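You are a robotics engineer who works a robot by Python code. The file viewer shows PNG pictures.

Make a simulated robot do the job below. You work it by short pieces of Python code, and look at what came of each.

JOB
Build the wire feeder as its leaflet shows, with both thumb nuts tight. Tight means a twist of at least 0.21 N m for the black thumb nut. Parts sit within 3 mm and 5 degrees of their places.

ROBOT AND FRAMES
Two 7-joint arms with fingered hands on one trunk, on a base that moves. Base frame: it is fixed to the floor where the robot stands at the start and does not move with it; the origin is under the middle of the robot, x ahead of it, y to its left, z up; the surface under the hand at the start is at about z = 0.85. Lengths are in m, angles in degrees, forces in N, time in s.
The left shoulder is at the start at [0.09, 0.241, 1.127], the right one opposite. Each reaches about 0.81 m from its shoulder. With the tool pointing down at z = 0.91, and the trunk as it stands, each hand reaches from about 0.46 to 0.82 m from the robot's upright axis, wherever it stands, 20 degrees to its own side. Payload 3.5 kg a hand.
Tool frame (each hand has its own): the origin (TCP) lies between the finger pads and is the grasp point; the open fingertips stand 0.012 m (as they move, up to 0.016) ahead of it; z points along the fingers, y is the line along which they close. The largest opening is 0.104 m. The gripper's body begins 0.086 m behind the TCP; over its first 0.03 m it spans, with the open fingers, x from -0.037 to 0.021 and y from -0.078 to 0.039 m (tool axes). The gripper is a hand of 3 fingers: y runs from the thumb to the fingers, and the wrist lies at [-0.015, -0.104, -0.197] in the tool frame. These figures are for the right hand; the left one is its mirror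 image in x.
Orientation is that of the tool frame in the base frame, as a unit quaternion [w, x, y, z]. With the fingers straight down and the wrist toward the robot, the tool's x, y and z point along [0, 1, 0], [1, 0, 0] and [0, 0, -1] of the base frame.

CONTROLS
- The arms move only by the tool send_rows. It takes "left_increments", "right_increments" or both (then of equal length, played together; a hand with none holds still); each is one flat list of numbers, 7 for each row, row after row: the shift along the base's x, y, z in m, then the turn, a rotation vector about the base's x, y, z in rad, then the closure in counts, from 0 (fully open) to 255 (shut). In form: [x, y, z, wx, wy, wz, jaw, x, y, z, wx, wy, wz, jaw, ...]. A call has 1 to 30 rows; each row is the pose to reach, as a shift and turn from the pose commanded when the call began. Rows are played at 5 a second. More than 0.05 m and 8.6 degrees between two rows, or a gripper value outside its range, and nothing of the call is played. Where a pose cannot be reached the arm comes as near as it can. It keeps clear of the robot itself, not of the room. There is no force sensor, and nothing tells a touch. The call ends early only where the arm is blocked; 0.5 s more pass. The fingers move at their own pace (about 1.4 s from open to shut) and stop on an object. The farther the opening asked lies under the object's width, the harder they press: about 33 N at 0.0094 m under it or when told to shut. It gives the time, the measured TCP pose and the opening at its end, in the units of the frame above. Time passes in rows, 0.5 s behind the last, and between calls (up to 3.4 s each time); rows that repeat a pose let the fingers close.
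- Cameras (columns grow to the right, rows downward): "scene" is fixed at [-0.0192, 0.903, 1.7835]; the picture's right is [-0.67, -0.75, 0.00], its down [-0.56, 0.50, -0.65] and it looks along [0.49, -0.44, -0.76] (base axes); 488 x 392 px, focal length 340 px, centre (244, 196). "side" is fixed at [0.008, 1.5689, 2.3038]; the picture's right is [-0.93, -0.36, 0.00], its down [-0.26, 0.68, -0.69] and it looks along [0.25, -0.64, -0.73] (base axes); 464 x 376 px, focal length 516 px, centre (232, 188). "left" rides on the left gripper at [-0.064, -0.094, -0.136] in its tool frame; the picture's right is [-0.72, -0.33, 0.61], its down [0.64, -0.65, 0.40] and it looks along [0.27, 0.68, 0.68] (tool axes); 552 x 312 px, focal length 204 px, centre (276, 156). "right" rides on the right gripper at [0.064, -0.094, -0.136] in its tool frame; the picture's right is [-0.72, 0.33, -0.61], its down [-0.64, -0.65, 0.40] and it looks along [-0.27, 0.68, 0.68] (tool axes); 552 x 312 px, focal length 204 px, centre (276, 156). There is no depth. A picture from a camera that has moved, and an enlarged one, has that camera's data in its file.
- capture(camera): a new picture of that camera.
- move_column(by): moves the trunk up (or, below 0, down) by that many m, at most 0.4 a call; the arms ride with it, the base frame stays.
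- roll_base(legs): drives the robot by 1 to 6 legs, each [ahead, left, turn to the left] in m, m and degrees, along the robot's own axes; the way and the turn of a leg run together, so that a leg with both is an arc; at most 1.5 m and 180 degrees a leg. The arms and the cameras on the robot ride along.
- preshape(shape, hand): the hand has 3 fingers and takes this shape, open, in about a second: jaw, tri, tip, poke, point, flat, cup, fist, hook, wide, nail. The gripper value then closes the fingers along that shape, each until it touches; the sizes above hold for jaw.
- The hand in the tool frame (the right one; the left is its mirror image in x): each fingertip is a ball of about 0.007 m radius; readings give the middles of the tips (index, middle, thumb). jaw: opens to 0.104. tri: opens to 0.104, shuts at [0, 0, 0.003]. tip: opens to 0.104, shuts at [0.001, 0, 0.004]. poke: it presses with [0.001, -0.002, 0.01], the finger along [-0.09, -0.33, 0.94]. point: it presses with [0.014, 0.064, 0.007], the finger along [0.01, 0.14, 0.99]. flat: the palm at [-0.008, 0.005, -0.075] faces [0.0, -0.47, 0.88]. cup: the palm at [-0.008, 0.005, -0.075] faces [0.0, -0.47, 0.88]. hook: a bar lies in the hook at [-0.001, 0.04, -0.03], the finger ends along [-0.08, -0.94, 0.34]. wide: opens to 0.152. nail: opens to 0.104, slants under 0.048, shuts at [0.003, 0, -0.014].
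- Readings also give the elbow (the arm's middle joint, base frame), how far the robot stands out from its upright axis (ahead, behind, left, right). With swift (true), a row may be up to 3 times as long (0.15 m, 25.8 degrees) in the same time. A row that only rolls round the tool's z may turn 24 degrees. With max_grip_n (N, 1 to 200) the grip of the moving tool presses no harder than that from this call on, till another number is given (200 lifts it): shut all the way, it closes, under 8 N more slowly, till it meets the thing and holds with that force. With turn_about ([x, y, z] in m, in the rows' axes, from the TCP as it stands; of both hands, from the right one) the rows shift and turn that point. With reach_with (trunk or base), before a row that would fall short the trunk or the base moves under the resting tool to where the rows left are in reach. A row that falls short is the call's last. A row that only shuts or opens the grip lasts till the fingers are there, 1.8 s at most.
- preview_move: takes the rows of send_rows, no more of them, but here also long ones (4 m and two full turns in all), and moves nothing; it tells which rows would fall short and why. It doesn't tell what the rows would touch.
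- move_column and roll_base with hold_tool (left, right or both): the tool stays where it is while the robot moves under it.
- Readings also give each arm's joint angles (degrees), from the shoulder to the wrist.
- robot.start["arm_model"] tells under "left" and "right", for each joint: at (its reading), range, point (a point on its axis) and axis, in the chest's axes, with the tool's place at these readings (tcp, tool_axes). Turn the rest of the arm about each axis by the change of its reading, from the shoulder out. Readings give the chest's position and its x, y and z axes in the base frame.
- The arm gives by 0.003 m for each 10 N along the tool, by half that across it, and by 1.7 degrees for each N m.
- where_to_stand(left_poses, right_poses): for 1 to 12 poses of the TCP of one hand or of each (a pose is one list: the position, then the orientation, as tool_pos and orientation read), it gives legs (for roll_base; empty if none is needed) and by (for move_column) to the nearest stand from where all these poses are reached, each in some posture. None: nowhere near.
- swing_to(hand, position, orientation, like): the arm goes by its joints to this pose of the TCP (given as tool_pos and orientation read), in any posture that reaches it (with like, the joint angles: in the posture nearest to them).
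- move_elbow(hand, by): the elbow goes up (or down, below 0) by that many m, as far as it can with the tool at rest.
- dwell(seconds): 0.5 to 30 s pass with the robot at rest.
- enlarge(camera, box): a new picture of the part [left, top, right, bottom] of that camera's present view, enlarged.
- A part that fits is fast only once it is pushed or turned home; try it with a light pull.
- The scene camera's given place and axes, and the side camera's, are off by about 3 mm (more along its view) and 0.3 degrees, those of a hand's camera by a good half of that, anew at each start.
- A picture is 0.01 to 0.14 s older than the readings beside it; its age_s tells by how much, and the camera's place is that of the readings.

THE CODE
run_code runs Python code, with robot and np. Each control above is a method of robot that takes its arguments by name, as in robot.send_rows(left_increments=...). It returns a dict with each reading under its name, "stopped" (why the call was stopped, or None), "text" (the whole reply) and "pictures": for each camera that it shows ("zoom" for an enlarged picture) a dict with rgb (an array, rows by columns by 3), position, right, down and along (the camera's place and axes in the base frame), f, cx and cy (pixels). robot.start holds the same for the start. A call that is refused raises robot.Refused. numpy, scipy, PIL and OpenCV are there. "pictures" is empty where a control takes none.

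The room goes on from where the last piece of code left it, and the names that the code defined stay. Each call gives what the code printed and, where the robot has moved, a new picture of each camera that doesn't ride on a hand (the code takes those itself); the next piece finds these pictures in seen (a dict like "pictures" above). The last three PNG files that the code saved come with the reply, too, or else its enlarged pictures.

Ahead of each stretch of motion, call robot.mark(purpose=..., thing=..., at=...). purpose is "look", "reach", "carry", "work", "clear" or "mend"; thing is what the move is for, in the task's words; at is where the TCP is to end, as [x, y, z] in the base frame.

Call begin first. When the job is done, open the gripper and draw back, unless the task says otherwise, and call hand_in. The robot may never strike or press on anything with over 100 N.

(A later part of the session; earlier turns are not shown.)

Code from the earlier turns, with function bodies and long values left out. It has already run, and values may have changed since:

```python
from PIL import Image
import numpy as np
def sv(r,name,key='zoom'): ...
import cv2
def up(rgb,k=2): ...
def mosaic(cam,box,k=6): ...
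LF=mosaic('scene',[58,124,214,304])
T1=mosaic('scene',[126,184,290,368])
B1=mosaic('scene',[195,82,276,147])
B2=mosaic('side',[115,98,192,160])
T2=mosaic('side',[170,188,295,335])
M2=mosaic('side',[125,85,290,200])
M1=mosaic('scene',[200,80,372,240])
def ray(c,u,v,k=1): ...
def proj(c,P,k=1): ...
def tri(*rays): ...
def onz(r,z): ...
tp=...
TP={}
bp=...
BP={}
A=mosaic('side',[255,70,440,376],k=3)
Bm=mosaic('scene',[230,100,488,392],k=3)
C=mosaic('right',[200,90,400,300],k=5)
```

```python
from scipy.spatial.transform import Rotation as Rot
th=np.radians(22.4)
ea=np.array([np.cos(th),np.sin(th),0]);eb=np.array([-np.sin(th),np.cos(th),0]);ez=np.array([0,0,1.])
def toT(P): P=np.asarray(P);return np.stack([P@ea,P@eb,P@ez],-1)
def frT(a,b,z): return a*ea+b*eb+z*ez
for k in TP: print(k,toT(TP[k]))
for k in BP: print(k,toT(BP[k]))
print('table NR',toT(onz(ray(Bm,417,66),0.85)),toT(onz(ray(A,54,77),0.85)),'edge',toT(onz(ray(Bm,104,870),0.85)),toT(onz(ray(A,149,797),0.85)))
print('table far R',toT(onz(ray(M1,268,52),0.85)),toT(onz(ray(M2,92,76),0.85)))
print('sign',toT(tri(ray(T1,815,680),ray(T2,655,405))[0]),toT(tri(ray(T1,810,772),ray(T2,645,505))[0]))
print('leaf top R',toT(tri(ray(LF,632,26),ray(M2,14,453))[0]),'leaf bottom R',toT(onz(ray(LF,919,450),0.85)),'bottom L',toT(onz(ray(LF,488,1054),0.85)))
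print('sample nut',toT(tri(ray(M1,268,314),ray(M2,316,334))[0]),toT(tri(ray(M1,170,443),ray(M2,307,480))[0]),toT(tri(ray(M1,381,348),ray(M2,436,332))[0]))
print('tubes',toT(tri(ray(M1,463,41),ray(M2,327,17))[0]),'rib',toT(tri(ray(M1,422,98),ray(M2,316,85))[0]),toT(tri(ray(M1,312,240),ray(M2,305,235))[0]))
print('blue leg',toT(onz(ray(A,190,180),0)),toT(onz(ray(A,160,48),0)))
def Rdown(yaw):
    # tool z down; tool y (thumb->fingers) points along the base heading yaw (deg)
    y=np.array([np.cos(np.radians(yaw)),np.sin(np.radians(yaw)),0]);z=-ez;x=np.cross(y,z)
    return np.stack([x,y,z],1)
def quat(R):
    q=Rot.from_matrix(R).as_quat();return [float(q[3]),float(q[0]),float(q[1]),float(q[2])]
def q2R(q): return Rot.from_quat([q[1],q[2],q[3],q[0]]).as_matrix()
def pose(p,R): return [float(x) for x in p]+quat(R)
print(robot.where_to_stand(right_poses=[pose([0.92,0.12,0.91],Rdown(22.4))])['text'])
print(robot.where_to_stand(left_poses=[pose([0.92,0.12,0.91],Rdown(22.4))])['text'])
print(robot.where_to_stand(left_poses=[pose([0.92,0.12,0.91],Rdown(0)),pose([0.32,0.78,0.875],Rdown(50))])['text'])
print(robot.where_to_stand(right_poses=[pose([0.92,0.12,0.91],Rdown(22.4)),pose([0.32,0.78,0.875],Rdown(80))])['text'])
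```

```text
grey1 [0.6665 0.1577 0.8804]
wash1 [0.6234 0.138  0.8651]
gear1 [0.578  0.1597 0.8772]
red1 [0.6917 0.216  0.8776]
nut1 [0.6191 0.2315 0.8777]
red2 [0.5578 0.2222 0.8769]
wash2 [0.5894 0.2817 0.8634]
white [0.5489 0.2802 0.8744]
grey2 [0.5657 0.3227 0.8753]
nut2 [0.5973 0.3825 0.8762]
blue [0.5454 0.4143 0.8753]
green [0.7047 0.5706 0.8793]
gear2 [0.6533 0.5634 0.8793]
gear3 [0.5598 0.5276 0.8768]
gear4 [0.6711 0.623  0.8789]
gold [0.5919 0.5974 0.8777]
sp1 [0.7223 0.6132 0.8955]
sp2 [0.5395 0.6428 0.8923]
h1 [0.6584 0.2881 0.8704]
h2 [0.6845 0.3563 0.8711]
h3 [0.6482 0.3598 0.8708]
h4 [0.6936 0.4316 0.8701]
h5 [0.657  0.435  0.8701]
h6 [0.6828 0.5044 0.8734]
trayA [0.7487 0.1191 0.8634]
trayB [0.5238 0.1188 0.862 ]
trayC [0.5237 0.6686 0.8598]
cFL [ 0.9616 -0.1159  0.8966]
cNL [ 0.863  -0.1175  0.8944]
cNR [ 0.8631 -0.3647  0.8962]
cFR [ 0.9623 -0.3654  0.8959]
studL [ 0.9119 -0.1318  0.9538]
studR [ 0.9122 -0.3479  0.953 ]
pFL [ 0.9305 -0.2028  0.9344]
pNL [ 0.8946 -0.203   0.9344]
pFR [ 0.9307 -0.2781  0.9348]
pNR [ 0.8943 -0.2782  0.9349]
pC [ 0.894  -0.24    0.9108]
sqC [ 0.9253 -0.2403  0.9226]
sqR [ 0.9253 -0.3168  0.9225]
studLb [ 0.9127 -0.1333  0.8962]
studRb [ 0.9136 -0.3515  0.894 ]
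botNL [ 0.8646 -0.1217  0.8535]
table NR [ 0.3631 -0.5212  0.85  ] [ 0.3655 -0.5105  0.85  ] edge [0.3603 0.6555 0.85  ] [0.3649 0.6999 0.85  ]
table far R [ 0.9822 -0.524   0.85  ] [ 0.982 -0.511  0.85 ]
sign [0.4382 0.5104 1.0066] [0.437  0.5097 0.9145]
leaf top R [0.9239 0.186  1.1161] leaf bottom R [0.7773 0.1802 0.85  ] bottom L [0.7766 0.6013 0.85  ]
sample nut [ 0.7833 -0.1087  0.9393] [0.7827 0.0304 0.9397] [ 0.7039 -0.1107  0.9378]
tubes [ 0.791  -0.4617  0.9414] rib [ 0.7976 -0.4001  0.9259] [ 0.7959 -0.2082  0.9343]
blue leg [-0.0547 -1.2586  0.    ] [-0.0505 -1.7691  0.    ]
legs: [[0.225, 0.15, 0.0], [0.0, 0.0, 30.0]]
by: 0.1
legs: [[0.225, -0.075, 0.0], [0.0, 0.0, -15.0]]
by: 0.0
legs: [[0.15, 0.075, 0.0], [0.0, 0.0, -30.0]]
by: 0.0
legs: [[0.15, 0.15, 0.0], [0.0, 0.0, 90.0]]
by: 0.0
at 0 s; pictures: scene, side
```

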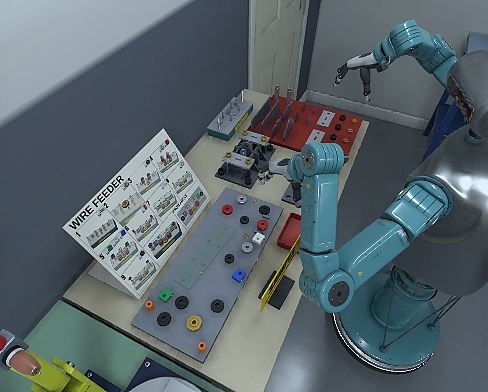

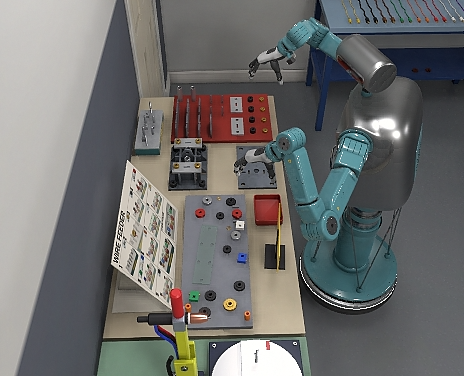

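```python
from scipy.optimize import least_squares
AM=robot.start['arm_model']
def rodr(a,t):
    K=np.array([[0,-a[2],a[1]],[a[2],0,-a[0]],[-a[1],a[0],0]]);return np.eye(3)+np.sin(t)*K+(1-np.cos(t))*K@K
def fk(q,hand='right'):
    m=AM[hand];R=np.eye(3);t=np.zeros(3);pts=[]
    for i in range(7):
        a=np.array(m['axis'][i]);a=a/np.linalg.norm(a);p=np.array(m['point'][i])
        pts.append(R@p+t)
        Ri=rodr(a,np.radians(q[i]-m['at'][i]));t=R@(p-Ri@p)+t;R=R@Ri
    return R@np.array(m['tcp'])+t,R@np.array(m['tool_axes']).T,pts
def chest(a,b,hd,dz=0,pitch=11.26):
    Rz=Rot.from_euler('z',hd+22.4,degrees=True).as_matrix()
    return frT(a,b,1.1318+dz)+Rz@np.array([0.361*np.sin(np.radians(pitch)),0,0]),Rz@Rot.from_euler('y',pitch,degrees=True).as_matrix()
def RT(yaw): return Rdown(yaw+22.4)
def ik(P,R,ch,q0=None,hand='right',w=0.0005):
    rg=np.array(AM[hand]['range']);mid=rg.mean(1);hw=(rg[:,1]-rg[:,0])/2
    Pc=ch[1].T@(P-ch[0]);Rc=ch[1].T@R
    if q0 is None:q0=np.array(AM[hand]['at'])
    def f(q):
        p,r,_=fk(q,hand)
        return np.r_[p-Pc,0.2*Rot.from_matrix(r@Rc.T).as_rotvec(),w*((q-mid)/hw)**3]
    s=least_squares(f,np.clip(q0,rg[:,0]+1.1,rg[:,1]-1.1),bounds=(rg[:,0]+1,rg[:,1]-1),x_scale=50,max_nfev=80)
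    return s.x,np.linalg.norm(s.fun[:6])
p,r,pts=fk(AM['right']['at'])
print(np.linalg.norm(pts[3]-pts[1]),np.linalg.norm(pts[5]-pts[3]))
for (a,b,hd,dz) in [(0.09,0.15,60,0.0),(0.09,0.15,60,0.12),(0.09,-0.15,60,0.0),(0.09,-0.15,60,0.12),(0.16,0.05,60,0.05)]:
    ch=chest(a,b,hd,dz);print('stand',a,b,hd,dz,'shoulder',toT(ch[0]+ch[1]@pts[1]))
    for nm,P,yaws in [('gold',frT(0.592,0.597,0.872),[0,45,90,135]),('gear1',frT(0.578,0.16,0.872),[0,45,90,135]),('pFR',frT(0.93,-0.278,0.905),[-90,-45,0,45,90])]:
        o=[]
        for y in yaws:
            q,e=ik(P,RT(y),ch)
            o.append((y,round(e,3),np.round(q).astype(int).tolist()) if e<0.002 else (y,'X'))
        print('  ',nm,o)
```

```text
0.30297077416807056 0.2798912110088489
stand 0.09 0.15 60 0.0 shoulder [0.3433 0.1078 1.1279]
   gold [(0, np.float64(0.0), [108, 20, -113, 74, -112, 88, -63]), (45, np.float64(0.0), [102, 37, -101, 91, -127, 68, -101]), (90, np.float64(0.0), [98, 44, -96, 84, -100, 45, -166]), (135, 'X')]
   gear1 [(0, 'X'), (45, 'X'), (90, np.float64(0.0), [26, 136, -75, 138, -140, -16, -145]), (135, np.float64(0.0), [-1, 138, -55, 124, -161, -43, -153])]
   pFR [(-90, 'X'), (-45, 'X'), (0, 'X'), (45, 'X'), (90, 'X')]
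stand 0.09 0.15 60 0.12 shoulder [0.3433 0.1078 1.2479]
   gold [(0, np.float64(0.0), [91, 16, -111, 62, -123, 80, -61]), (45, np.float64(0.0), [88, 33, -104, 81, -139, 58, -95]), (90, np.float64(0.0), [89, 38, -105, 73, -102, 29, -167]), (135, 'X')]
   gear1 [(0, 'X'), (45, np.float64(0.0), [114, 135, -145, 141, -163, 42, -130]), (90, np.float64(0.0), [54, 112, -104, 127, -145, -2, -155]), (135, np.float64(0.0), [-23, 119, -40, 114, -157, -32, -163])]
   pFR [(-90, 'X'), (-45, 'X'), (0, 'X'), (45, 'X'), (90, 'X')]
stand 0.09 -0.15 60 0.0 shoulder [ 0.3433 -0.1922  1.1279]
   gold [(0, 'X'), (45, 'X'), (90, 'X'), (135, 'X')]
   gear1 [(0, np.float64(0.0), [114, 41, -118, 114, -116, 94, -46]), (45, np.float64(0.0), [95, 61, -95, 124, -136, 78, -95]), (90, np.float64(0.0), [92, 70, -91, 116, -110, 48, -158]), (135, 'X')]
   pFR [(-90, np.float64(0.0), [102, 74, -101, 33, -116, 97, -72]), (-45, np.float64(0.0), [59, 98, -61, 72, -118, 75, -92]), (0, np.float64(0.0), [86, 108, -87, 76, -104, 48, -143]), (45, 'X'), (90, 'X')]
stand 0.09 -0.15 60 0.12 shoulder [ 0.3433 -0.1922  1.2479]
   gold [(0, 'X'), (45, 'X'), (90, 'X'), (135, 'X')]
   gear1 [(0, np.float64(0.0), [95, 38, -117, 104, -131, 88, -42]), (45, np.float64(0.0), [75, 56, -94, 114, -154, 69, -90]), (90, np.float64(0.0), [82, 64, -101, 106, -127, 32, -149]), (135, 'X')]
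   pFR [(-90, 'X'), (-45, np.float64(0.0), [36, 89, -55, 64, -119, 60, -83]), (0, np.float64(0.0), [74, 98, -102, 68, -102, 25, -131]), (45, 'X'), (90, 'X')]
stand 0.16 0.05 60 0.05 shoulder [0.4133 0.0078 1.1779]
   gold [(0, 'X'), (45, np.float64(0.0), [96, 12, -105, 61, -124, 62, -101]), (90, np.float64(0.0), [94, 20, -99, 59, -99, 40, -165]), (135, 'X')]
   gear1 [(0, 'X'), (45, 'X'), (90, 'X'), (135, 'X')]
   pFR [(-90, np.float64(0.0), [5, 108, -66, 56, -67, 57, -73]), (-45, np.float64(0.0), [14, 117, -86, 76, -74, 16, -98]), (0, 'X'), (45, 'X'), (90, 'X')]
at 0 s; pictures: none, as the robot has not moved
```

```python
r=robot.preview_move(right_increments=[0.1,0.0,-0.1,0,0,0,0, 0.2,0.0,-0.2,0,0,0.5,0, 0.5,0.0,-0.25,0,0,0.5,0])
print(r['text']);print([k for k in r])
def ikE(P,R,ch,ez_=None,q0=(60,70,-80,80,70,-60,50),hand='right'):
    rg=np.array(AM[hand]['range']);mid=rg.mean(1);hw=(rg[:,1]-rg[:,0])/2
    Pc=ch[1].T@(P-ch[0]);Rc=ch[1].T@R
    def f(q):
        p,r,pts=fk(q,hand)
        e=(ch[0]+ch[1]@pts[3])[2]
        return np.r_[p-Pc,0.2*Rot.from_matrix(r@Rc.T).as_rotvec(),0.0005*((q-mid)/hw)**3,0 if ez_ is None else 0.02*(e-ez_)]
    s=least_squares(f,np.clip(np.array(q0,float),rg[:,0]+1.1,rg[:,1]-1.1),bounds=(rg[:,0]+1,rg[:,1]-1),x_scale=50,max_nfev=80)
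    return s.x,np.linalg.norm(s.fun[:6]),toT(ch[0]+ch[1]@fk(s.x,hand)[2][3])
for (a,b,hd,dz,L) in [(0.10,0.17,60,0.08,[('gold',frT(0.592,0.597,0.872),[0,45,90,135]),('sp1',frT(0.722,0.613,0.885),[0,45,90,135])]),
   (0.10,-0.1,60,0.08,[('gear1',frT(0.578,0.16,0.872),[0,45,90,135]),('pFR',frT(0.93,-0.278,0.905),[-90,-45,0,45,90]),('studL',frT(0.912,-0.132,0.95),[-90,-45,0,45,90])])]:
    ch=chest(a,b,hd,dz);print('stand',a,b,hd,dz,'shoulder',toT(ch[0]+ch[1]@pts[1]))
    for nm,P,yaws in L:
        for y in yaws:
            q,e,el=ikE(P,RT(y),ch,1.1)
            print('  ',nm,y,round(e,3),np.round(q).astype(int).tolist(),el)
```

```text
right hand would fall short: row 3 (row 3: joint 7 at its end (1 is at the shoulder); short by 0.257 m and 0.0 degrees; no clear posture reaches the last pose from here; it does with the base 0.3 m ahead and 0.0 to the left; with reach_with the robot looks for a place from which the rows are in reach)
right fingertips at the last pose, as now bent (base frame): [[1.021, 0.034, 0.924], [1.03, 0.019, 0.923], [0.921, -0.027, 0.925]]
['stopped', 'text', 'right hand would fall short', 'right fingertips at the last pose, as now bent (base frame)', 'pictures']
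stand 0.1 0.17 60 0.08 shoulder [0.3533 0.1278 1.2079]
   gold 0 0.0 [79, 23, -80, 76, 35, -99, 110] [0.566  0.3151 1.1007]
   gold 45 0.0 [75, 38, -78, 92, 34, -73, 74] [0.6103 0.2465 1.1   ]
   gold 90 0.0 [72, 44, -71, 85, 63, -49, 12] [0.6227 0.2148 1.0999]
   gold 135 0.0 [75, 33, -65, 57, 99, -67, -63] [0.6002 0.2662 1.0997]
   sp1 0 0.0 [77, 19, -60, 48, 22, -85, 84] [0.5562 0.3254 1.1003]
   sp1 45 0.0 [74, 36, -64, 65, 41, -61, 47] [0.6067 0.254  1.1   ]
   sp1 90 0.0 [73, 33, -51, 47, 75, -56, -29] [0.6013 0.2644 1.0999]
   sp1 135 0.033 [88, 22, -76, 11, 117, -72, -94] [0.5697 0.3306 1.1458]
stand 0.1 -0.1 60 0.08 shoulder [ 0.3533 -0.1422  1.2079]
   gear1 0 0.0 [71, 50, -82, 120, 36, -109, 126] [ 0.6309 -0.0844  1.101 ]
   gear1 45 0.0 [53, 64, -66, 129, 26, -79, 81] [ 0.6345 -0.1757  1.1001]
   gear1 90 0.0 [34, 69, -40, 120, 56, -50, 16] [ 0.6253 -0.2208  1.1   ]
   gear1 135 0.0 [49, 64, -49, 101, 98, -61, -54] [ 0.6339 -0.1799  1.1   ]
   pFR -90 0.0 [48, 57, 28, 33, -19, -96, 88] [ 0.635  -0.1752  1.1013]
   pFR -45 0.0 [162, 114, -139, 70, 32, -80, 73] [ 0.5827 -0.3113  1.105 ]
   pFR 0 0.0 [148, 120, -122, 71, 55, -57, 20] [ 0.5508 -0.3465  1.1028]
   pFR 45 0.0 [169, 112, -126, 37, 85, -69, -58] [ 0.5937 -0.3029  1.1174]
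   pFR 90 0.043 [42, 83, -69, 11, 161, -81, -113] [ 0.6303 -0.2546  1.1585]
   studL -90 0.0 [62, 60, -23, 44, 20, -114, 111] [ 0.6455 -0.1491  1.128 ]
   studL -45 0.0 [18, 67, 11, 79, 26, -100, 83] [ 0.6167 -0.247   1.1009]
   studL 0 0.0 [163, 114, -137, 88, 44, -73, 43] [ 0.5839 -0.3103  1.1061]
   studL 45 0.0 [166, 114, -133, 71, 76, -66, -22] [ 0.5869 -0.3068  1.1071]
   studL 90 0.001 [71, 72, -34, 13, 99, -90, -95] [ 0.6501 -0.1937  1.1751]
at 0 s; pictures: scene, side
```

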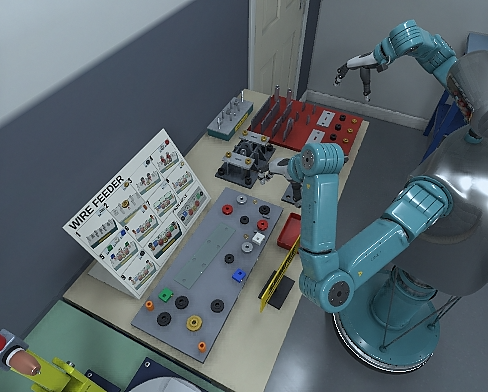

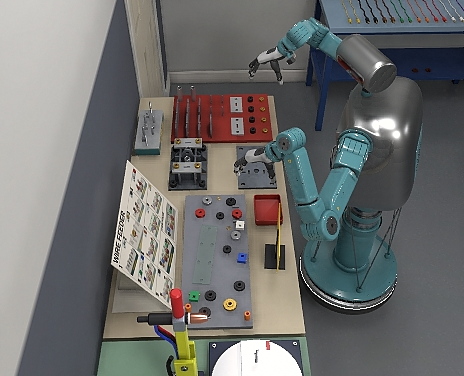

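```python
S={'r':robot.start}
def upd(r):
    if 'right_tool_pos' in r: S['r']=r
    if r.get('stopped'): print('STOPPED:',r['stopped'])
    return r
def basepose():
    x,y,h=S['r']['robot x, y, heading'];t=toT(np.array([x,y,0]));return t[0],t[1],h-22.4
def leg_to(a,b,hd_now=None):
    a0,b0,h=basepose()
    if hd_now is not None:h=hd_now
    h=np.radians(h);da,db=a-a0,b-b0
    return [float(da*np.cos(h)+db*np.sin(h)),float(-da*np.sin(h)+db*np.cos(h)),0.0]
robot.mark(purpose='reach',thing='gold gear',at=[0.3196,0.7779,0.872])
r=upd(robot.roll_base(legs=[[0,0,62.4],leg_to(0.07,0.30,40)]))
print(r['text']);print(basepose())
rl=robot.capture(camera='left'); rr=robot.capture(camera='right')
Image.fromarray(up(rl['pictures']['left']['rgb'],1.5)).save('a.png')
Image.fromarray(up(rr['pictures']['right']['rgb'],1.5)).save('b.png')
```

```text
t: 5.1
left_tool_pos: [-0.2685, 0.8243, 1.1086]
left_orientation: [0.0, 0.24, 0.971, 0.0]
left_width: 0.1037
left_shape: jaw
left_fingertips: [[-0.0053, 0.0583, 0.003], [0.0107, 0.0602, 0.0043], [0.0, -0.0581, 0.002]]
left_joint angles: [18.3, 76.8, 47.0, 125.1, 89.9, -109.9, 26.7]
left_elbow: [-0.4746, 0.659, 1.0827]
right_tool_pos: [0.1659, 0.7239, 1.176]
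right_orientation: [0.001, 0.241, 0.971, 0.0]
right_width: 0.1037
right_shape: jaw
right_fingertips: [[0.0059, 0.0576, 0.0033], [-0.011, 0.0591, 0.0049], [0.0001, -0.0589, 0.0026]]
right_joint angles: [122.8, 9.5, -65.5, 94.7, -104.6, 112.4, -100.9]
right_elbow: [0.3519, 0.5063, 1.2493]
trunk travel left (down, up): [-0.225, 0.529]
robot x, y, heading: [-0.0526, 0.3048, 62.1]
stands out: [0.549, 0.24, 0.606, 0.328]
chest position: [-0.0211, 0.3673, 1.1307]
chest axes: [[0.4572, 0.8676, -0.1956], [-0.8847, 0.4662, -0.0002], [0.091, 0.1731, 0.9807]]
(np.float64(0.06751912934355588), np.float64(0.3018459328410575), 39.7)
at 5 s; pictures: scene, side, a.png, b.png
```

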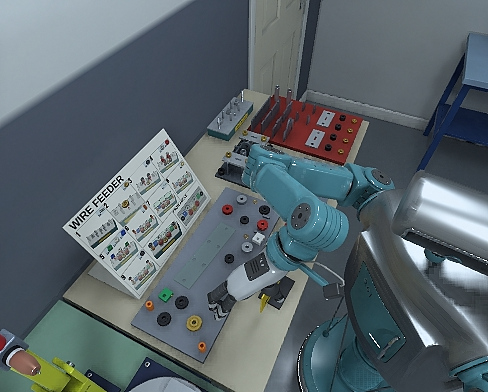

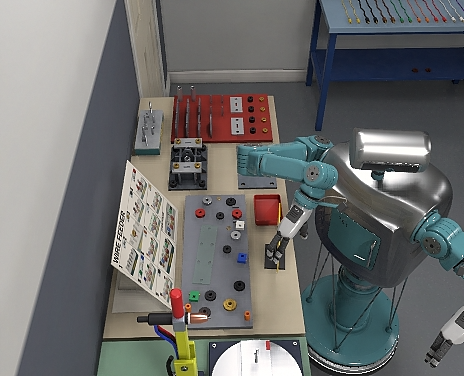

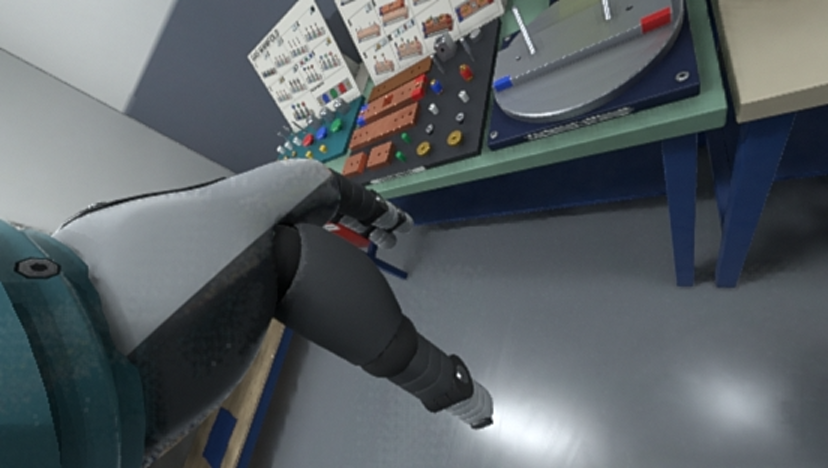

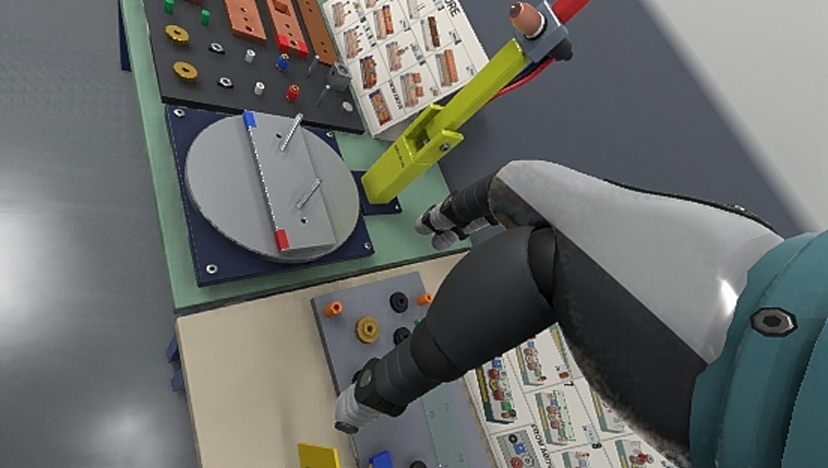

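```python
U=mosaic('left',[380,30,552,230],k=4)
Image.fromarray(np.clip((U['rgb']/255.)**0.6*255,0,255).astype(np.uint8)).save('a.png')
pl=rl['pictures']['left']
for uv in [(727,287),(685,287),(820,178),(780,182),(600,205),(430,226)]:
    print(uv,toT(onz(ray(pl,*uv,1.5),0)),toT(onz(ray(pl,*uv,1.5),0.2)))
A=mosaic('side',[255,100,464,376],k=3)
Image.fromarray(A['rgb']).save('b.png')
Bm=mosaic('scene',[190,130,488,392],k=3)
Image.fromarray(Bm['rgb']).save('c.png')
```

```text
(727, 287) [0.4032 0.6426 0.    ] [0.344  0.6609 0.2   ]
(685, 287) [0.3995 0.7359 0.    ] [0.341  0.7392 0.2   ]
(820, 178) [ 0.7326  0.4196 -0.    ] [0.6205 0.4737 0.2   ]
(780, 182) [0.7351 0.494  0.    ] [0.6226 0.5361 0.2   ]
(600, 205) [0.7281 0.9656 0.    ] [0.6168 0.9319 0.2   ]
(430, 226) [0.7203 1.8191 0.    ] [0.6102 1.6482 0.2   ]
at 5 s; pictures: a.png, b.png, c.png
```

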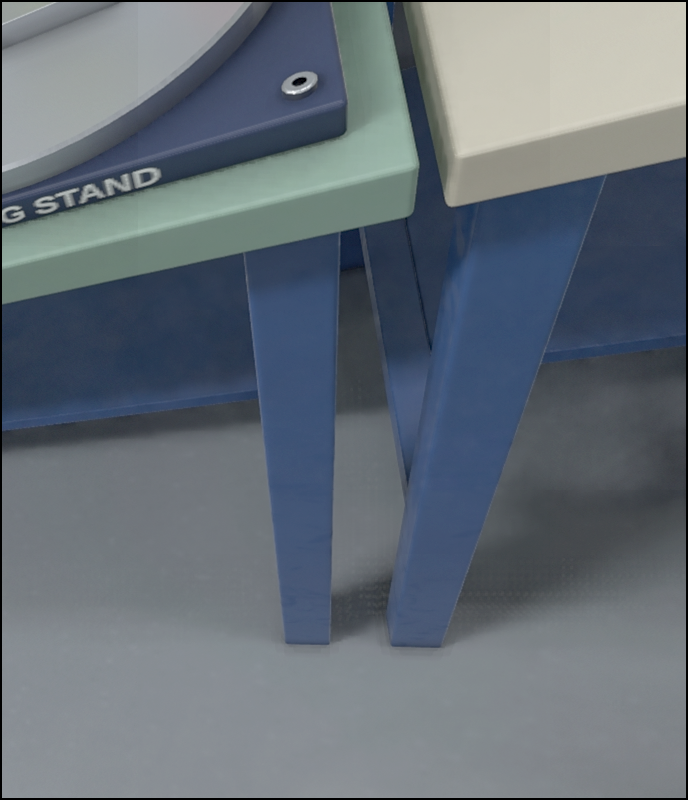

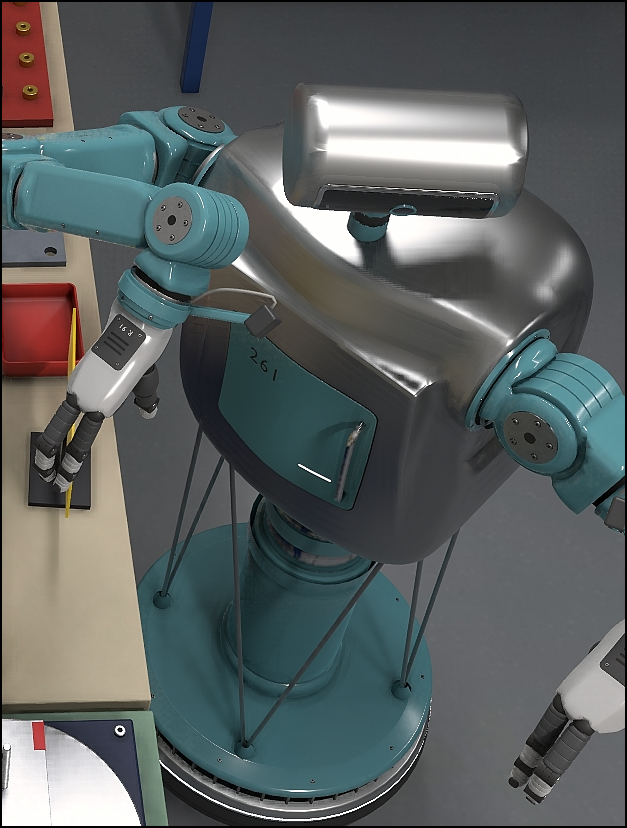

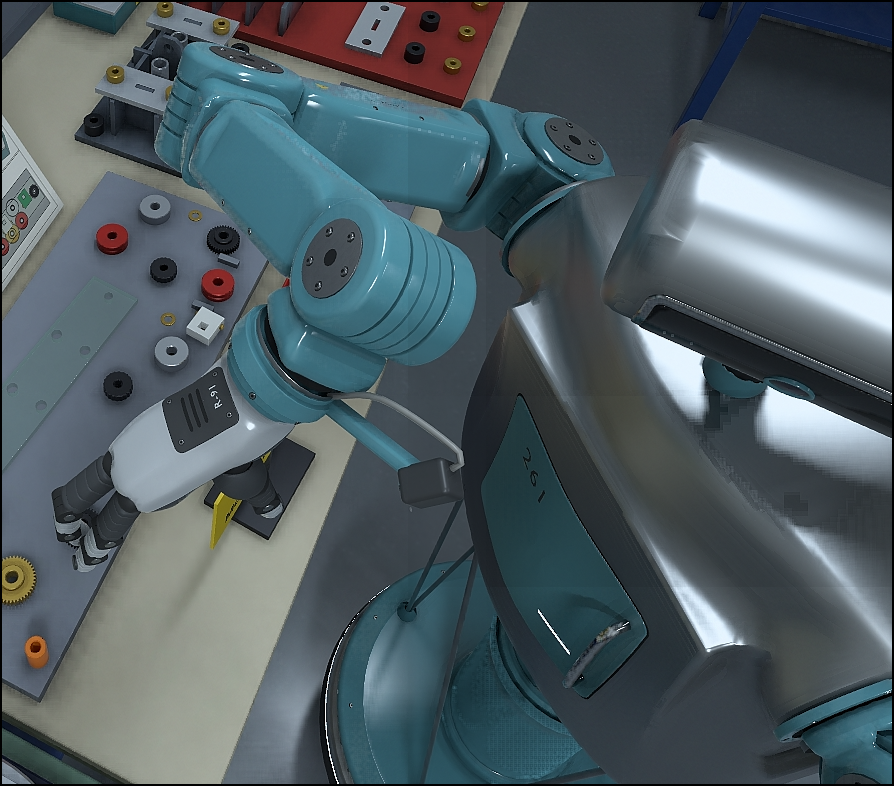

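```python
for uv,z in [((463,450),1.0),((470,520),0.92),((490,590),0.85),((530,675),0.8)]:
    print('trunk edge',toT(onz(ray(Bm,*uv),z)))
print('torch tip',toT(tri(ray(T2,245,779),ray(seen['scene'],37,371))[0]))
print('sign far corner',toT(onz(ray(T2,659,90),1.007)))
def chnow():
    r=S['r'];return np.array(r['chest position']),np.array(r['chest axes']).T
CAMT=np.array([0.064,-0.094,-0.136])
def armpts(q,ch):
    p,R,pts=fk(q);W=lambda x:toT(ch[0]+ch[1]@x)
    return dict(tcp=W(p),cam=W(p+R@CAMT),wrist=W(pts[5]),elbow=W(pts[3]))
ch=chnow();q0=np.array(S['r']['right_joint angles'])
print(armpts(q0,ch),toT(S['r']['right_tool_pos']))
q1,e,el=ikE(frT(0.592,0.597,1.0),RT(65),ch,1.17,q0=(75,38,-78,92,34,-73,74));print(q1,e,el)
for s in np.linspace(0,1,9): print(round(s,2),armpts(q0+(q1-q0)*s,ch))
q2,e,el=ikE(frT(0.592,0.597,0.875),RT(65),ch,1.12,q0=q1);print(q2,e,el)
```

```text
trunk edge [0.2722 0.3741 1.    ]
trunk edge [0.2436 0.3897 0.92  ]
trunk edge [0.2036 0.4102 0.85  ]
trunk edge [0.1455 0.4472 0.8   ]
torch tip [0.6408 0.8578 1.2581]
sign far corner [0.416  0.2968 1.007 ]
{'tcp': array([0.4292, 0.6057, 1.1768]), 'cam': array([0.316 , 0.5949, 1.3128]), 'wrist': array([0.3584, 0.5274, 1.374 ]), 'elbow': array([0.5172, 0.334 , 1.2486])} [0.4292 0.6061 1.176 ]
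[110.7597  36.6412 -89.7669  97.4385  75.4181 -65.2932  40.1145] 9.475262312866907e-08 [0.5863 0.2185 1.1697]
0.0 {'tcp': array([0.4292, 0.6057, 1.1768]), 'cam': array([0.316 , 0.5949, 1.3128]), 'wrist': array([0.3584, 0.5274, 1.374 ]), 'elbow': array([0.5172, 0.334 , 1.2486])}
0.12 {'tcp': array([0.3403, 0.6265, 1.1596]), 'cam': array([0.3195, 0.6035, 1.3341]), 'wrist': array([0.3856, 0.5312, 1.3568]), 'elbow': array([0.5296, 0.3219, 1.2394])}
0.25 {'tcp': array([0.2689, 0.6365, 1.2015]), 'cam': array([0.3576, 0.6156, 1.3536]), 'wrist': array([0.4128, 0.5331, 1.338 ]), 'elbow': array([0.5411, 0.3091, 1.2298])}
0.38 {'tcp': array([0.2599, 0.6599, 1.2782]), 'cam': array([0.4221, 0.6286, 1.3427]), 'wrist': array([0.4397, 0.5328, 1.3177]), 'elbow': array([0.5516, 0.2956, 1.2199])}
0.5 {'tcp': array([0.3263, 0.7007, 1.3343]), 'cam': array([0.483 , 0.6293, 1.2919]), 'wrist': array([0.4661, 0.5303, 1.296 ]), 'elbow': array([0.5609, 0.2814, 1.2099])}
0.62 {'tcp': array([0.4396, 0.7372, 1.3225]), 'cam': array([0.5127, 0.6101, 1.2229]), 'wrist': array([0.4917, 0.5254, 1.2729]), 'elbow': array([0.5691, 0.2666, 1.1997])}
0.75 {'tcp': array([0.5469, 0.7393, 1.2353]), 'cam': array([0.5095, 0.5792, 1.1691]), 'wrist': array([0.5163, 0.5181, 1.2487]), 'elbow': array([0.5761, 0.2511, 1.1896])}
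0.88 {'tcp': array([0.6024, 0.6902, 1.1092]), 'cam': array([0.4958, 0.5531, 1.1448]), 'wrist': array([0.5397, 0.5083, 1.2234]), 'elbow': array([0.5818, 0.2351, 1.1795])}
1.0 {'tcp': array([0.592, 0.597, 1.   ]), 'cam': array([0.4943, 0.5389, 1.136 ]), 'wrist': array([0.5615, 0.496 , 1.1972]), 'elbow': array([0.5863, 0.2185, 1.1697])}
[100.6553  36.4401 -99.3394  98.1028  61.1773 -52.5247  47.914 ] 1.5080623443126797e-07 [0.5889 0.2214 1.1194]
at 5 s; pictures: none, as the robot has not moved
```

```python
robot.mark(purpose='reach',thing='gold gear',at=frT(0.592,0.597,0.875).tolist())
try:
    r=upd(robot.swing_to(hand='right',position=frT(0.592,0.597,1.0).tolist(),orientation=quat(RT(65)),like=[float(x) for x in q1]))
    print(r['text'])
except robot.Refused as e: print('refused',e)
rr=robot.capture(camera='right')
Image.fromarray(up(rr['pictures']['right']['rgb'],1.5)).save('a.png')
```

```text
t: 9.4
left_tool_pos: [-0.2685, 0.8246, 1.1089]
left_orientation: [0.0, 0.24, 0.971, 0.0]
left_width: 0.1037
left_shape: jaw
left_fingertips: [[-0.0053, 0.0583, 0.003], [0.0107, 0.0602, 0.0043], [0.0, -0.0581, 0.002]]
left_joint angles: [18.0, 77.5, 47.7, 124.8, 90.4, -109.8, 26.9]
left_elbow: [-0.4779, 0.6589, 1.0819]
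right_tool_pos: [0.3199, 0.7772, 1.0003]
right_orientation: [-0.001, 0.023, 1.0, 0.001]
right_width: 0.1034
right_shape: jaw
right_fingertips: [[0.0059, 0.0576, 0.0033], [-0.011, 0.0591, 0.0049], [0.0001, -0.0589, 0.0026]]
right_joint angles: [108.7, 36.8, -86.4, 97.8, 74.3, -67.4, 39.5]
right_elbow: [0.4596, 0.4295, 1.1594]
trunk travel left (down, up): [-0.225, 0.529]
robot x, y, heading: [-0.0527, 0.3053, 62.1]
stands out: [0.669, 0.24, 0.607, 0.463]
chest position: [-0.0215, 0.3696, 1.1275]
chest axes: [[0.457, 0.8671, -0.1983], [-0.8847, 0.4662, -0.0001], [0.0924, 0.1754, 0.9801]]
at 9 s; pictures: scene, side, a.png
```

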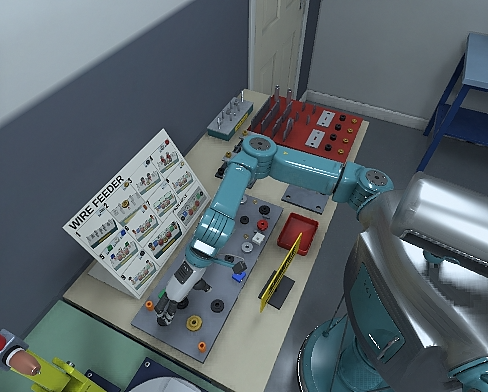

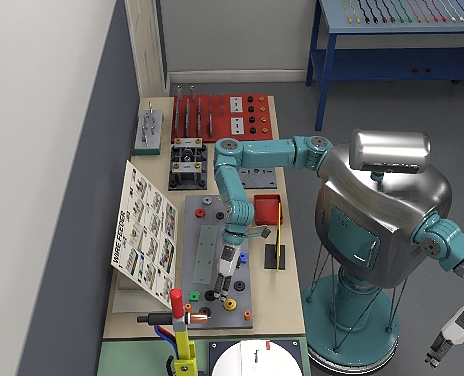

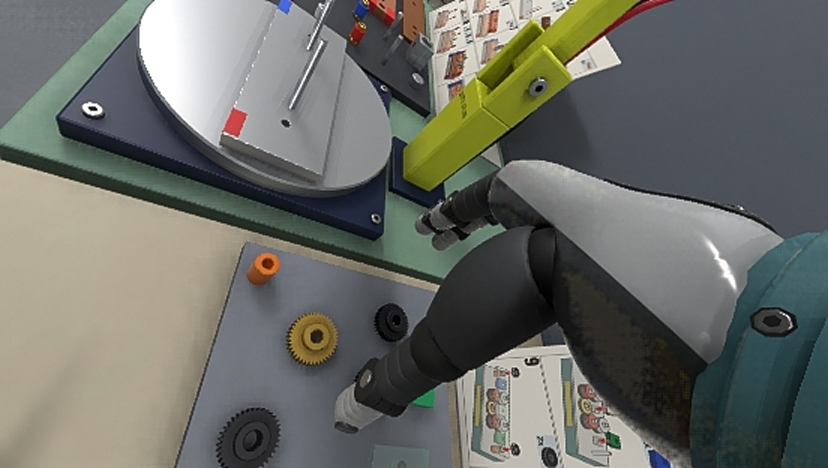

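```python
SIZE={'scene':(488,392),'side':(464,376),'left':(552,312),'right':(552,312)}
def look(cam,pts,rad=0.03,k=6):
    # enlarged view that covers the table-frame points pts (with margin rad)
    b=robot.capture(camera=cam)['pictures'][cam]
    pts=np.atleast_2d(pts);uv=[]
    for p in pts:
        for d in np.array([[1,0,0],[-1,0,0],[0,1,0],[0,-1,0],[.7,.7,0],[-.7,.7,0],[.7,-.7,0],[-.7,-.7,0],[0,0,.5],[0,0,-.5]])*rad:
            uv.append(proj(b,frT(*(p+d))))
    uv=np.array(uv);W,H=SIZE[cam]
    x0,y0=np.floor(uv.min(0));x1,y1=np.ceil(uv.max(0))
    x0=max(0,x0);y0=max(0,y0);x1=min(W,x1);y1=min(H,y1)
    c=mosaic(cam,[x0,y0,x1,y1],k)
    c['cam']=cam
    if cam=='right':
        c['tcp']=np.array(S['r']['right_tool_pos']);c['R']=q2R(S['r']['right_orientation'])
    return c
def save(img,name,k=1,g=1.0):
    im=img['rgb'] if isinstance(img,dict) else img
    if g!=1: im=np.clip((im/255.)**g*255,0,255).astype(np.uint8)
    if k!=1: im=up(im,k)
    Image.fromarray(im).save(name)
def TW(p): p=np.asarray(p,float);return p[...,0:1]*ea+p[...,1:2]*eb+p[...,2:3]*ez
def ortho(c,a,b,z,half=0.03,res=0.0001,hb=None):
    # top view: up = +a, left = +b
    hb=hb or half
    n=int(round(2*half/res));m=int(round(2*hb/res))
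    aa=a+half-(np.arange(n)+0.5)*res;bb=b+hb-(np.arange(m)+0.5)*res
    G=np.stack([aa[:,None]+0*bb[None],bb[None]+0*aa[:,None],np.full((n,m),z)],-1)
    uv=proj(c,TW(G)).astype(np.float32)
    return cv2.remap(c['rgb'],uv[...,0],uv[...,1],cv2.INTER_CUBIC)
G0=look('right',[[0.592,0.597,0.87],[0.54,0.643,0.885],[0.671,0.623,0.87],[0.56,0.528,0.87]],0.028)
save(G0,'a.png')
print({k:v for k,v in G0.items() if k!='rgb'})
Rt=G0['R'];print(Rt.T@(G0['position']-G0['tcp']),Rt.T@G0['right'],Rt.T@G0['down'],Rt.T@G0['along'])
```

```text
{'position': array([0.2509, 0.6873, 1.1354]), 'right': array([0.7333, 0.2944, 0.6127]), 'down': array([ 0.6112, -0.6802, -0.4045]), 'along': array([ 0.2977,  0.6712, -0.6789]), 'f': 1222.1999999999998, 'cx': np.float64(840.0), 'cy': np.float64(-6.0), 'age_s': 0.03, 'cam': 'right', 'tcp': array([0.3199, 0.7772, 1.0003]), 'R': array([[-0.9989,  0.046 , -0.002 ],
       [ 0.046 ,  0.9989,  0.002 ],
       [ 0.002 ,  0.002 , -1.    ]])}
[ 0.0651 -0.0927 -0.1351] [-0.7177  0.329  -0.6135] [-0.6427 -0.6522  0.4019] [-0.2679  0.6829  0.6797]
at 9 s; pictures: a.png
```

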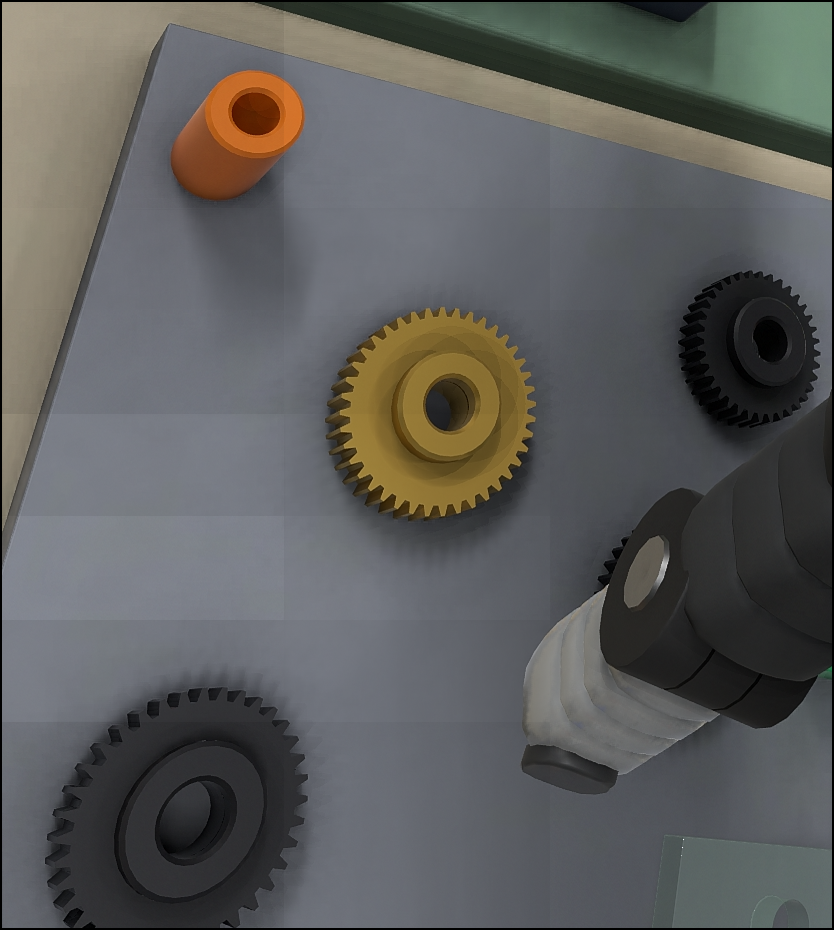

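```python
def grid(im,a,b,half,res,step=0.005,hb=None):
    im=im.copy();hb=hb or half
    for t in np.arange(-int(half/step),int(half/step)+1)*step:
        y=int(round((half-t)/res-0.5));cv2.line(im,(0,y),(im.shape[1],y),(0,255,255) if abs(t)<1e-9 else (0,140,140),1)
    for t in np.arange(-int(hb/step),int(hb/step)+1)*step:
        x=int(round((hb-t)/res-0.5));cv2.line(im,(x,0),(x,im.shape[0]),(0,255,255) if abs(t)<1e-9 else (0,140,140),1)
    return im
def gam(im,g): return np.clip((im/255.)**g*255,0,255).astype(np.uint8)
print(toT(tri(ray(G0,449,404),ray(T1,408,830))[0]),tri(ray(G0,449,404),ray(T1,408,830))[1])
print(toT(tri(ray(G0,449,404),ray(T2,359,692))[0]),tri(ray(G0,449,404),ray(T2,359,692))[1])
print(toT(tri(ray(G0,255,110),ray(T1,455,969))[0]),toT(tri(ray(G0,255,110),ray(T2,464,753))[0]))
print(toT(tri(ray(G0,170,24),ray(T1,463,1068))[0]),toT(tri(ray(G0,170,24),ray(T2,496,830))[0]))
ims=[grid(ortho(c,0.592,0.597,0.874,0.025,0.0001),0,0,0.025,0.0001) for c in (G0,T1)]
save(np.hstack(ims),'a.png')
```

```text
[0.5926 0.5962 0.8762] [0.0008389906175811906, 0.0008389906175811621]
[0.5915 0.5967 0.8751] [0.0006178734699928746, 0.0006178734699928726]
[0.5387 0.6422 0.8945] [0.5382 0.6433 0.8912]
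[0.5227 0.6686 0.8663] [0.5224 0.6707 0.8614]
at 9 s; pictures: a.png
```

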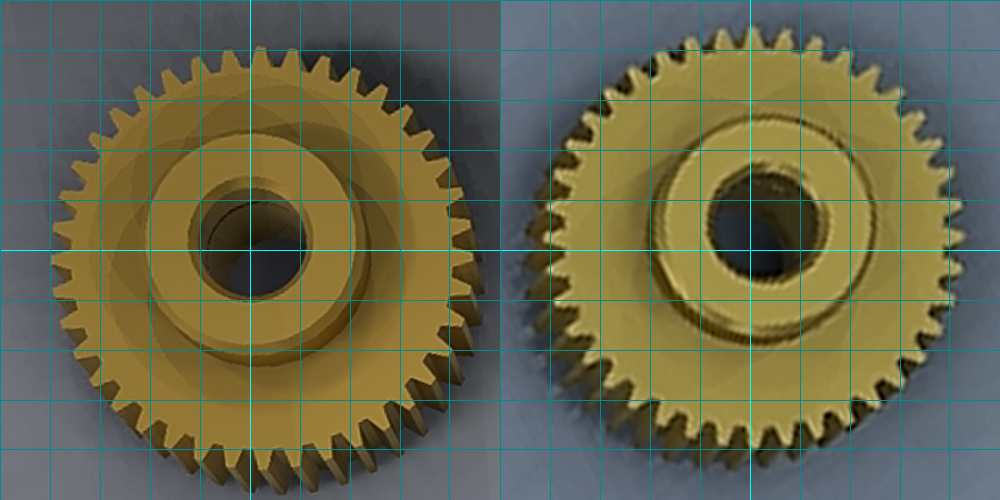

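```python
r=upd(robot.preshape(shape='tip',hand='right'))
print(r['right_fingertips'],r['right_width'],r['right_tool_pos'],r['right_orientation'])
CMD={'p':frT(0.592,0.597,1.0),'R':RT(65),'g':0}
LOG=[]
def rows_for(way,vmax=0.03,wmax=7.0):
    # way: list of (P world, R, grip[, n]); straight pieces, shift and turn from the commanded pose
    rows=[];p,R,g=CMD['p'],CMD['R'],CMD['g']
    for w in way:
        P1,R1,g1=w[:3]
        rv=Rot.from_matrix(R1@R.T).as_rotvec()
        n=w[3] if len(w)>3 else max(1,int(np.ceil(max(np.linalg.norm(P1-p)/vmax,np.degrees(np.linalg.norm(rv))/wmax)-1e-9)))
        for i in range(1,n+1):
            s=i/n;rows.append((p+(P1-p)*s,Rot.from_rotvec(rv*s).as_matrix()@R,g+(g1-g)*s))
        p,R,g=P1,R1,g1
    return rows
def flat(rows):
    o=[]
    for p,R,g in rows: o+=[float(x) for x in p-CMD['p']]+[float(x) for x in Rot.from_matrix(R@CMD['R'].T).as_rotvec()]+[float(np.clip(g,0,255))]
    return o
def play(rows,quiet=False,**kw):
    for i in range(0,len(rows),30):
        ch_=rows[i:i+30]
        r=upd(robot.send_rows(right_increments=flat(ch_),**kw))
        CMD['p'],CMD['R'],CMD['g']=ch_[-1]
        extra={k:v for k,v in r.items() if k not in robot.start and k!='pictures'}
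        if extra: print('EXTRA',extra)
        LOG.append((CMD['p'].copy(),CMD['R'].copy(),CMD['g'],{k:v for k,v in r.items() if k not in('pictures','text')}))
        if r.get('stopped'): raise RuntimeError('stopped')
    if not quiet: status()
    return r
def status():
    r=S['r'];p=np.array(r['right_tool_pos']);R=q2R(r['right_orientation'])
    print('t',r['t'],'tcp',toT(p),'err mm',np.round(1000*toT(p-CMD['p']),1),'rot',np.round(np.degrees(toT(Rot.from_matrix(R@CMD['R'].T).as_rotvec())),2),'w',r['right_width'],'elbow',np.round(toT(r['right_elbow']),3),'q',np.round(r['right_joint angles']).astype(int).tolist(),'tips',r['right_fingertips'])
def go(way,vmax=0.03,wmax=7.0,**kw): return play(rows_for(way,vmax,wmax),**kw)
def W(a,b,z,yaw,g,n=None):
    return (frT(a,b,z),RT(yaw),g) if n is None else (frT(a,b,z),RT(yaw),g,n)
r=go([W(0.592,0.5965,0.915,65,105,4),W(0.592,0.5965,0.915,65,105,1)])
rr=robot.capture(camera='right');pr=rr['pictures']['right']
Rt=q2R(r['right_orientation']);print(Rt.T@(pr['position']-np.array(r['right_tool_pos'])),CMD['R'].T@(pr['position']-CMD['p']))
G1=look('right',[[0.592,0.597,0.87],[0.592,0.597,0.915]],0.045)
save(G1,'a.png')
H1=look('scene',[[0.592,0.597,0.87],[0.592,0.597,0.97]],0.07);H2=look('side',[[0.592,0.597,0.87],[0.592,0.597,0.97]],0.07)
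save(H1,'b.png');save(H2,'c.png')
```

```text
[[-0.0003, 0.0581, 0.0022], [-0.0092, -0.004, -0.0416], [0.0001, -0.0589, 0.0026]] 0.0979 [0.3199, 0.7774, 1.0007] [0.0, 0.022, 1.0, 0.002]
EXTRA {"right joints allow a turn about the tool's z of": [140.0, -100.0]}
t 12.1 tcp [0.5902 0.5969 0.9151] err mm [-1.8  0.4  0.1] rot [ 0.1  -0.05  0.08] w 0.0582 elbow [0.59  0.216 1.118] q [100, 37, -91, 100, 64, -60, 44] tips [[-0.0001, 0.0343, 0.0036], [-0.0091, -0.0033, -0.048], [0.0, -0.0357, 0.0024]]
[ 0.0644 -0.0934 -0.1343] [ 0.066  -0.0941 -0.1342]
at 12 s; pictures: scene, side, a.png, b.png, c.png
```

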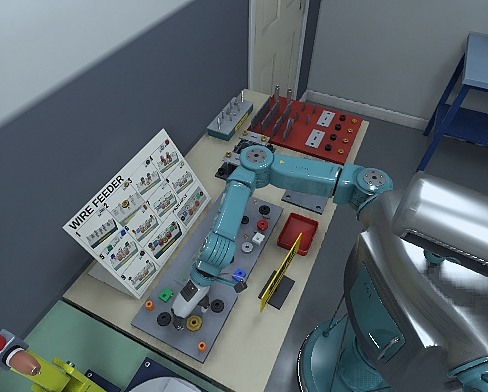

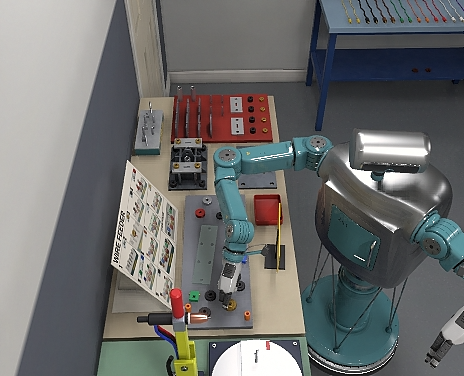

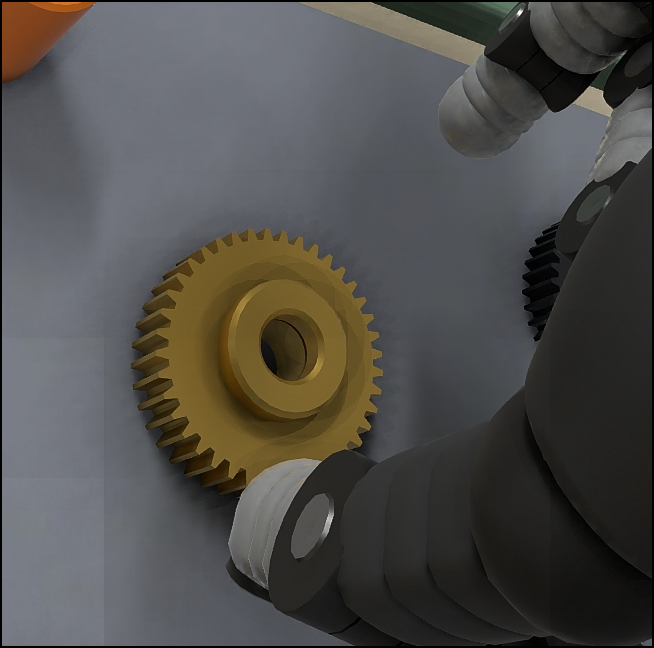

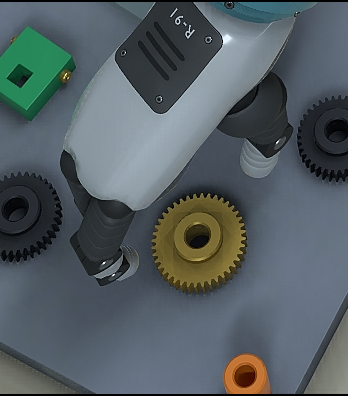

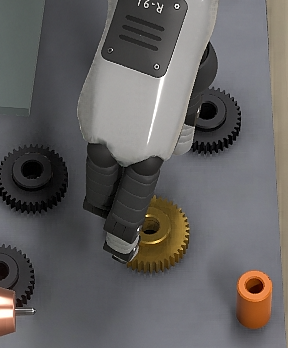

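```python
from scipy.optimize import minimize
from scipy.ndimage import map_coordinates as mapc
def prep(c,sig=1.0):
    key='grad%g'%sig
    if key not in c:
        im=cv2.GaussianBlur(np.sqrt(c['rgb'].astype(np.float32)/255.+0.004),(0,0),sig)
        c[key]=np.concatenate([cv2.Sobel(im,cv2.CV_32F,1,0,ksize=3),cv2.Sobel(im,cv2.CV_32F,0,1,ksize=3)],-1)/8
    return c[key]
def samp(g,uv):
    sh=uv.shape[:-1];u=uv.reshape(-1,2);x=np.clip(u[:,0],0,g.shape[1]-1.001);y=np.clip(u[:,1],0,g.shape[0]-1.001)
    x0=x.astype(int);y0=y.astype(int);fx=(x-x0)[:,None];fy=(y-y0)[:,None]
    o=(g[y0,x0]*(1-fx)+g[y0,x0+1]*fx)*(1-fy)+(g[y0+1,x0]*(1-fx)+g[y0+1,x0+1]*fx)*fy
    o[(u[:,0]<4)|(u[:,1]<4)|(u[:,0]>g.shape[1]-5)|(u[:,1]>g.shape[0]-5)]=0
    return o.reshape(sh+(g.shape[2],))
def edge_score(c,P,Tn,sig=1.0,sat=0.01):
    # P: table-frame points on an edge, Tn: tangents
    uv=proj(c,TW(P));t=proj(c,TW(P+1e-4*Tn))-uv;t/=np.linalg.norm(t,axis=-1,keepdims=True)+1e-12
    g=samp(prep(c,sig),uv)
    n=np.linalg.norm(g[...,:3]*t[...,1:2]-g[...,3:]*t[...,0:1],axis=-1)
    tt=np.linalg.norm(g[...,:3]*t[...,0:1]+g[...,3:]*t[...,1:2],axis=-1)
    v=np.maximum(n-tt,0)
    return np.log1p(v/sat).mean(-1)
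def circ(a,b,z,r,n=120,arc=(0,360)):
    t=np.radians(np.linspace(arc[0],arc[1],n,endpoint=False))
    return np.stack([a+r*np.cos(t),b+r*np.sin(t),z+0*t],-1),np.stack([-np.sin(t),np.cos(t),0*t],-1)
def fitc(c,a,b,z,r,span=0.002,dr=0.0,arc=(0,360),sig=1.0):
    best=(-1,)
    st=0.00025;gs=np.arange(-span,span+1e-9,st)
    D=np.stack(np.meshgrid(gs,gs,[0.],indexing='ij'),-1).reshape(-1,1,3)
    for rr_ in (np.arange(r-dr,r+dr+1e-9,0.0002) if dr else [r]):
        P,Tn=circ(a,b,z,rr_,72,arc);s=edge_score(c,P[None]+D,Tn[None],sig*1.5);i=s.argmax()
        if s[i]>best[0]:best=(s[i],a+D[i,0,0],b+D[i,0,1],rr_)
    x0=np.array(best[1:4] if dr else best[1:3])*1000
    f=lambda x:-edge_score(c,*circ(x[0]/1e3,x[1]/1e3,z,x[2]/1e3 if dr else r,240,arc),sig)
    s=minimize(f,x0,method='Nelder-Mead',options=dict(initial_simplex=np.vstack([x0,x0+0.15*np.eye(len(x0))]),xatol=0.003,fatol=1e-5))
    return np.array([s.x[0]/1e3,s.x[1]/1e3,z]),(s.x[2]/1e3 if dr else r),-s.fun
def draw(c,curves,k=1,g=1.0,crop=None):
    im=gam(c['rgb'],g) if g!=1 else c['rgb'].copy()
    if k!=1: im=up(im,k)
    cols=[(0,255,0),(255,0,255),(0,255,255),(255,255,0),(255,80,0)];al=[]
    for i,P in enumerate(curves):
        uv=proj(c,TW(np.atleast_2d(P)),k);al.append(uv)
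        for u in uv: cv2.circle(im,(int(round(u[0])),int(round(u[1]))),0 if len(uv)>8 else 2,cols[i%5],-1)
    if crop is not None:
        al=np.vstack(al);x0,y0=np.maximum(al.min(0)-crop,0).astype(int);x1,y1=(al.max(0)+crop).astype(int);im=im[y0:y1,x0:x1]
    return im
def hcat(ims):
    h=max(i.shape[0] for i in ims);return np.hstack([np.pad(i,((0,h-i.shape[0]),(0,4),(0,0))) for i in ims])
def rayT(c,P): o=np.array(c['position']);d=TW(P)-o;return o,d/np.linalg.norm(d)
ims=[];rays=[]
for c in (G0,G1):
    p1,r1,s1=fitc(c,0.592,0.5965,0.876,0.0103,0.003,0.0008);p2,r2,s2=fitc(c,p1[0],p1[1],0.876,0.0062,0.001,0.0005)
    print(p1,r1,s1,p2,r2,s2);rays.append(rayT(c,(p1+p2)/2))
    ims.append(draw(c,[circ(*p1,r1,60)[0],circ(*p2,r2,40)[0]],2,crop=130))
save(hcat(ims),'a.png');P,e=tri(*rays);print(toT(P),e)
```

```text
[0.5923 0.5965 0.876 ] 0.010441482427591901 1.7612019985782774 [0.592  0.5963 0.876 ] 0.00538838972458889 2.0316655243115154
[0.5922 0.5957 0.876 ] 0.011198312215348661 1.6740965566730386 [0.5923 0.5957 0.876 ] 0.005408519496407168 1.9625457413879963
[0.5927 0.5964 0.8749] [0.0003494063905351496, 0.00034940639053517264]
at 12 s; pictures: a.png
```

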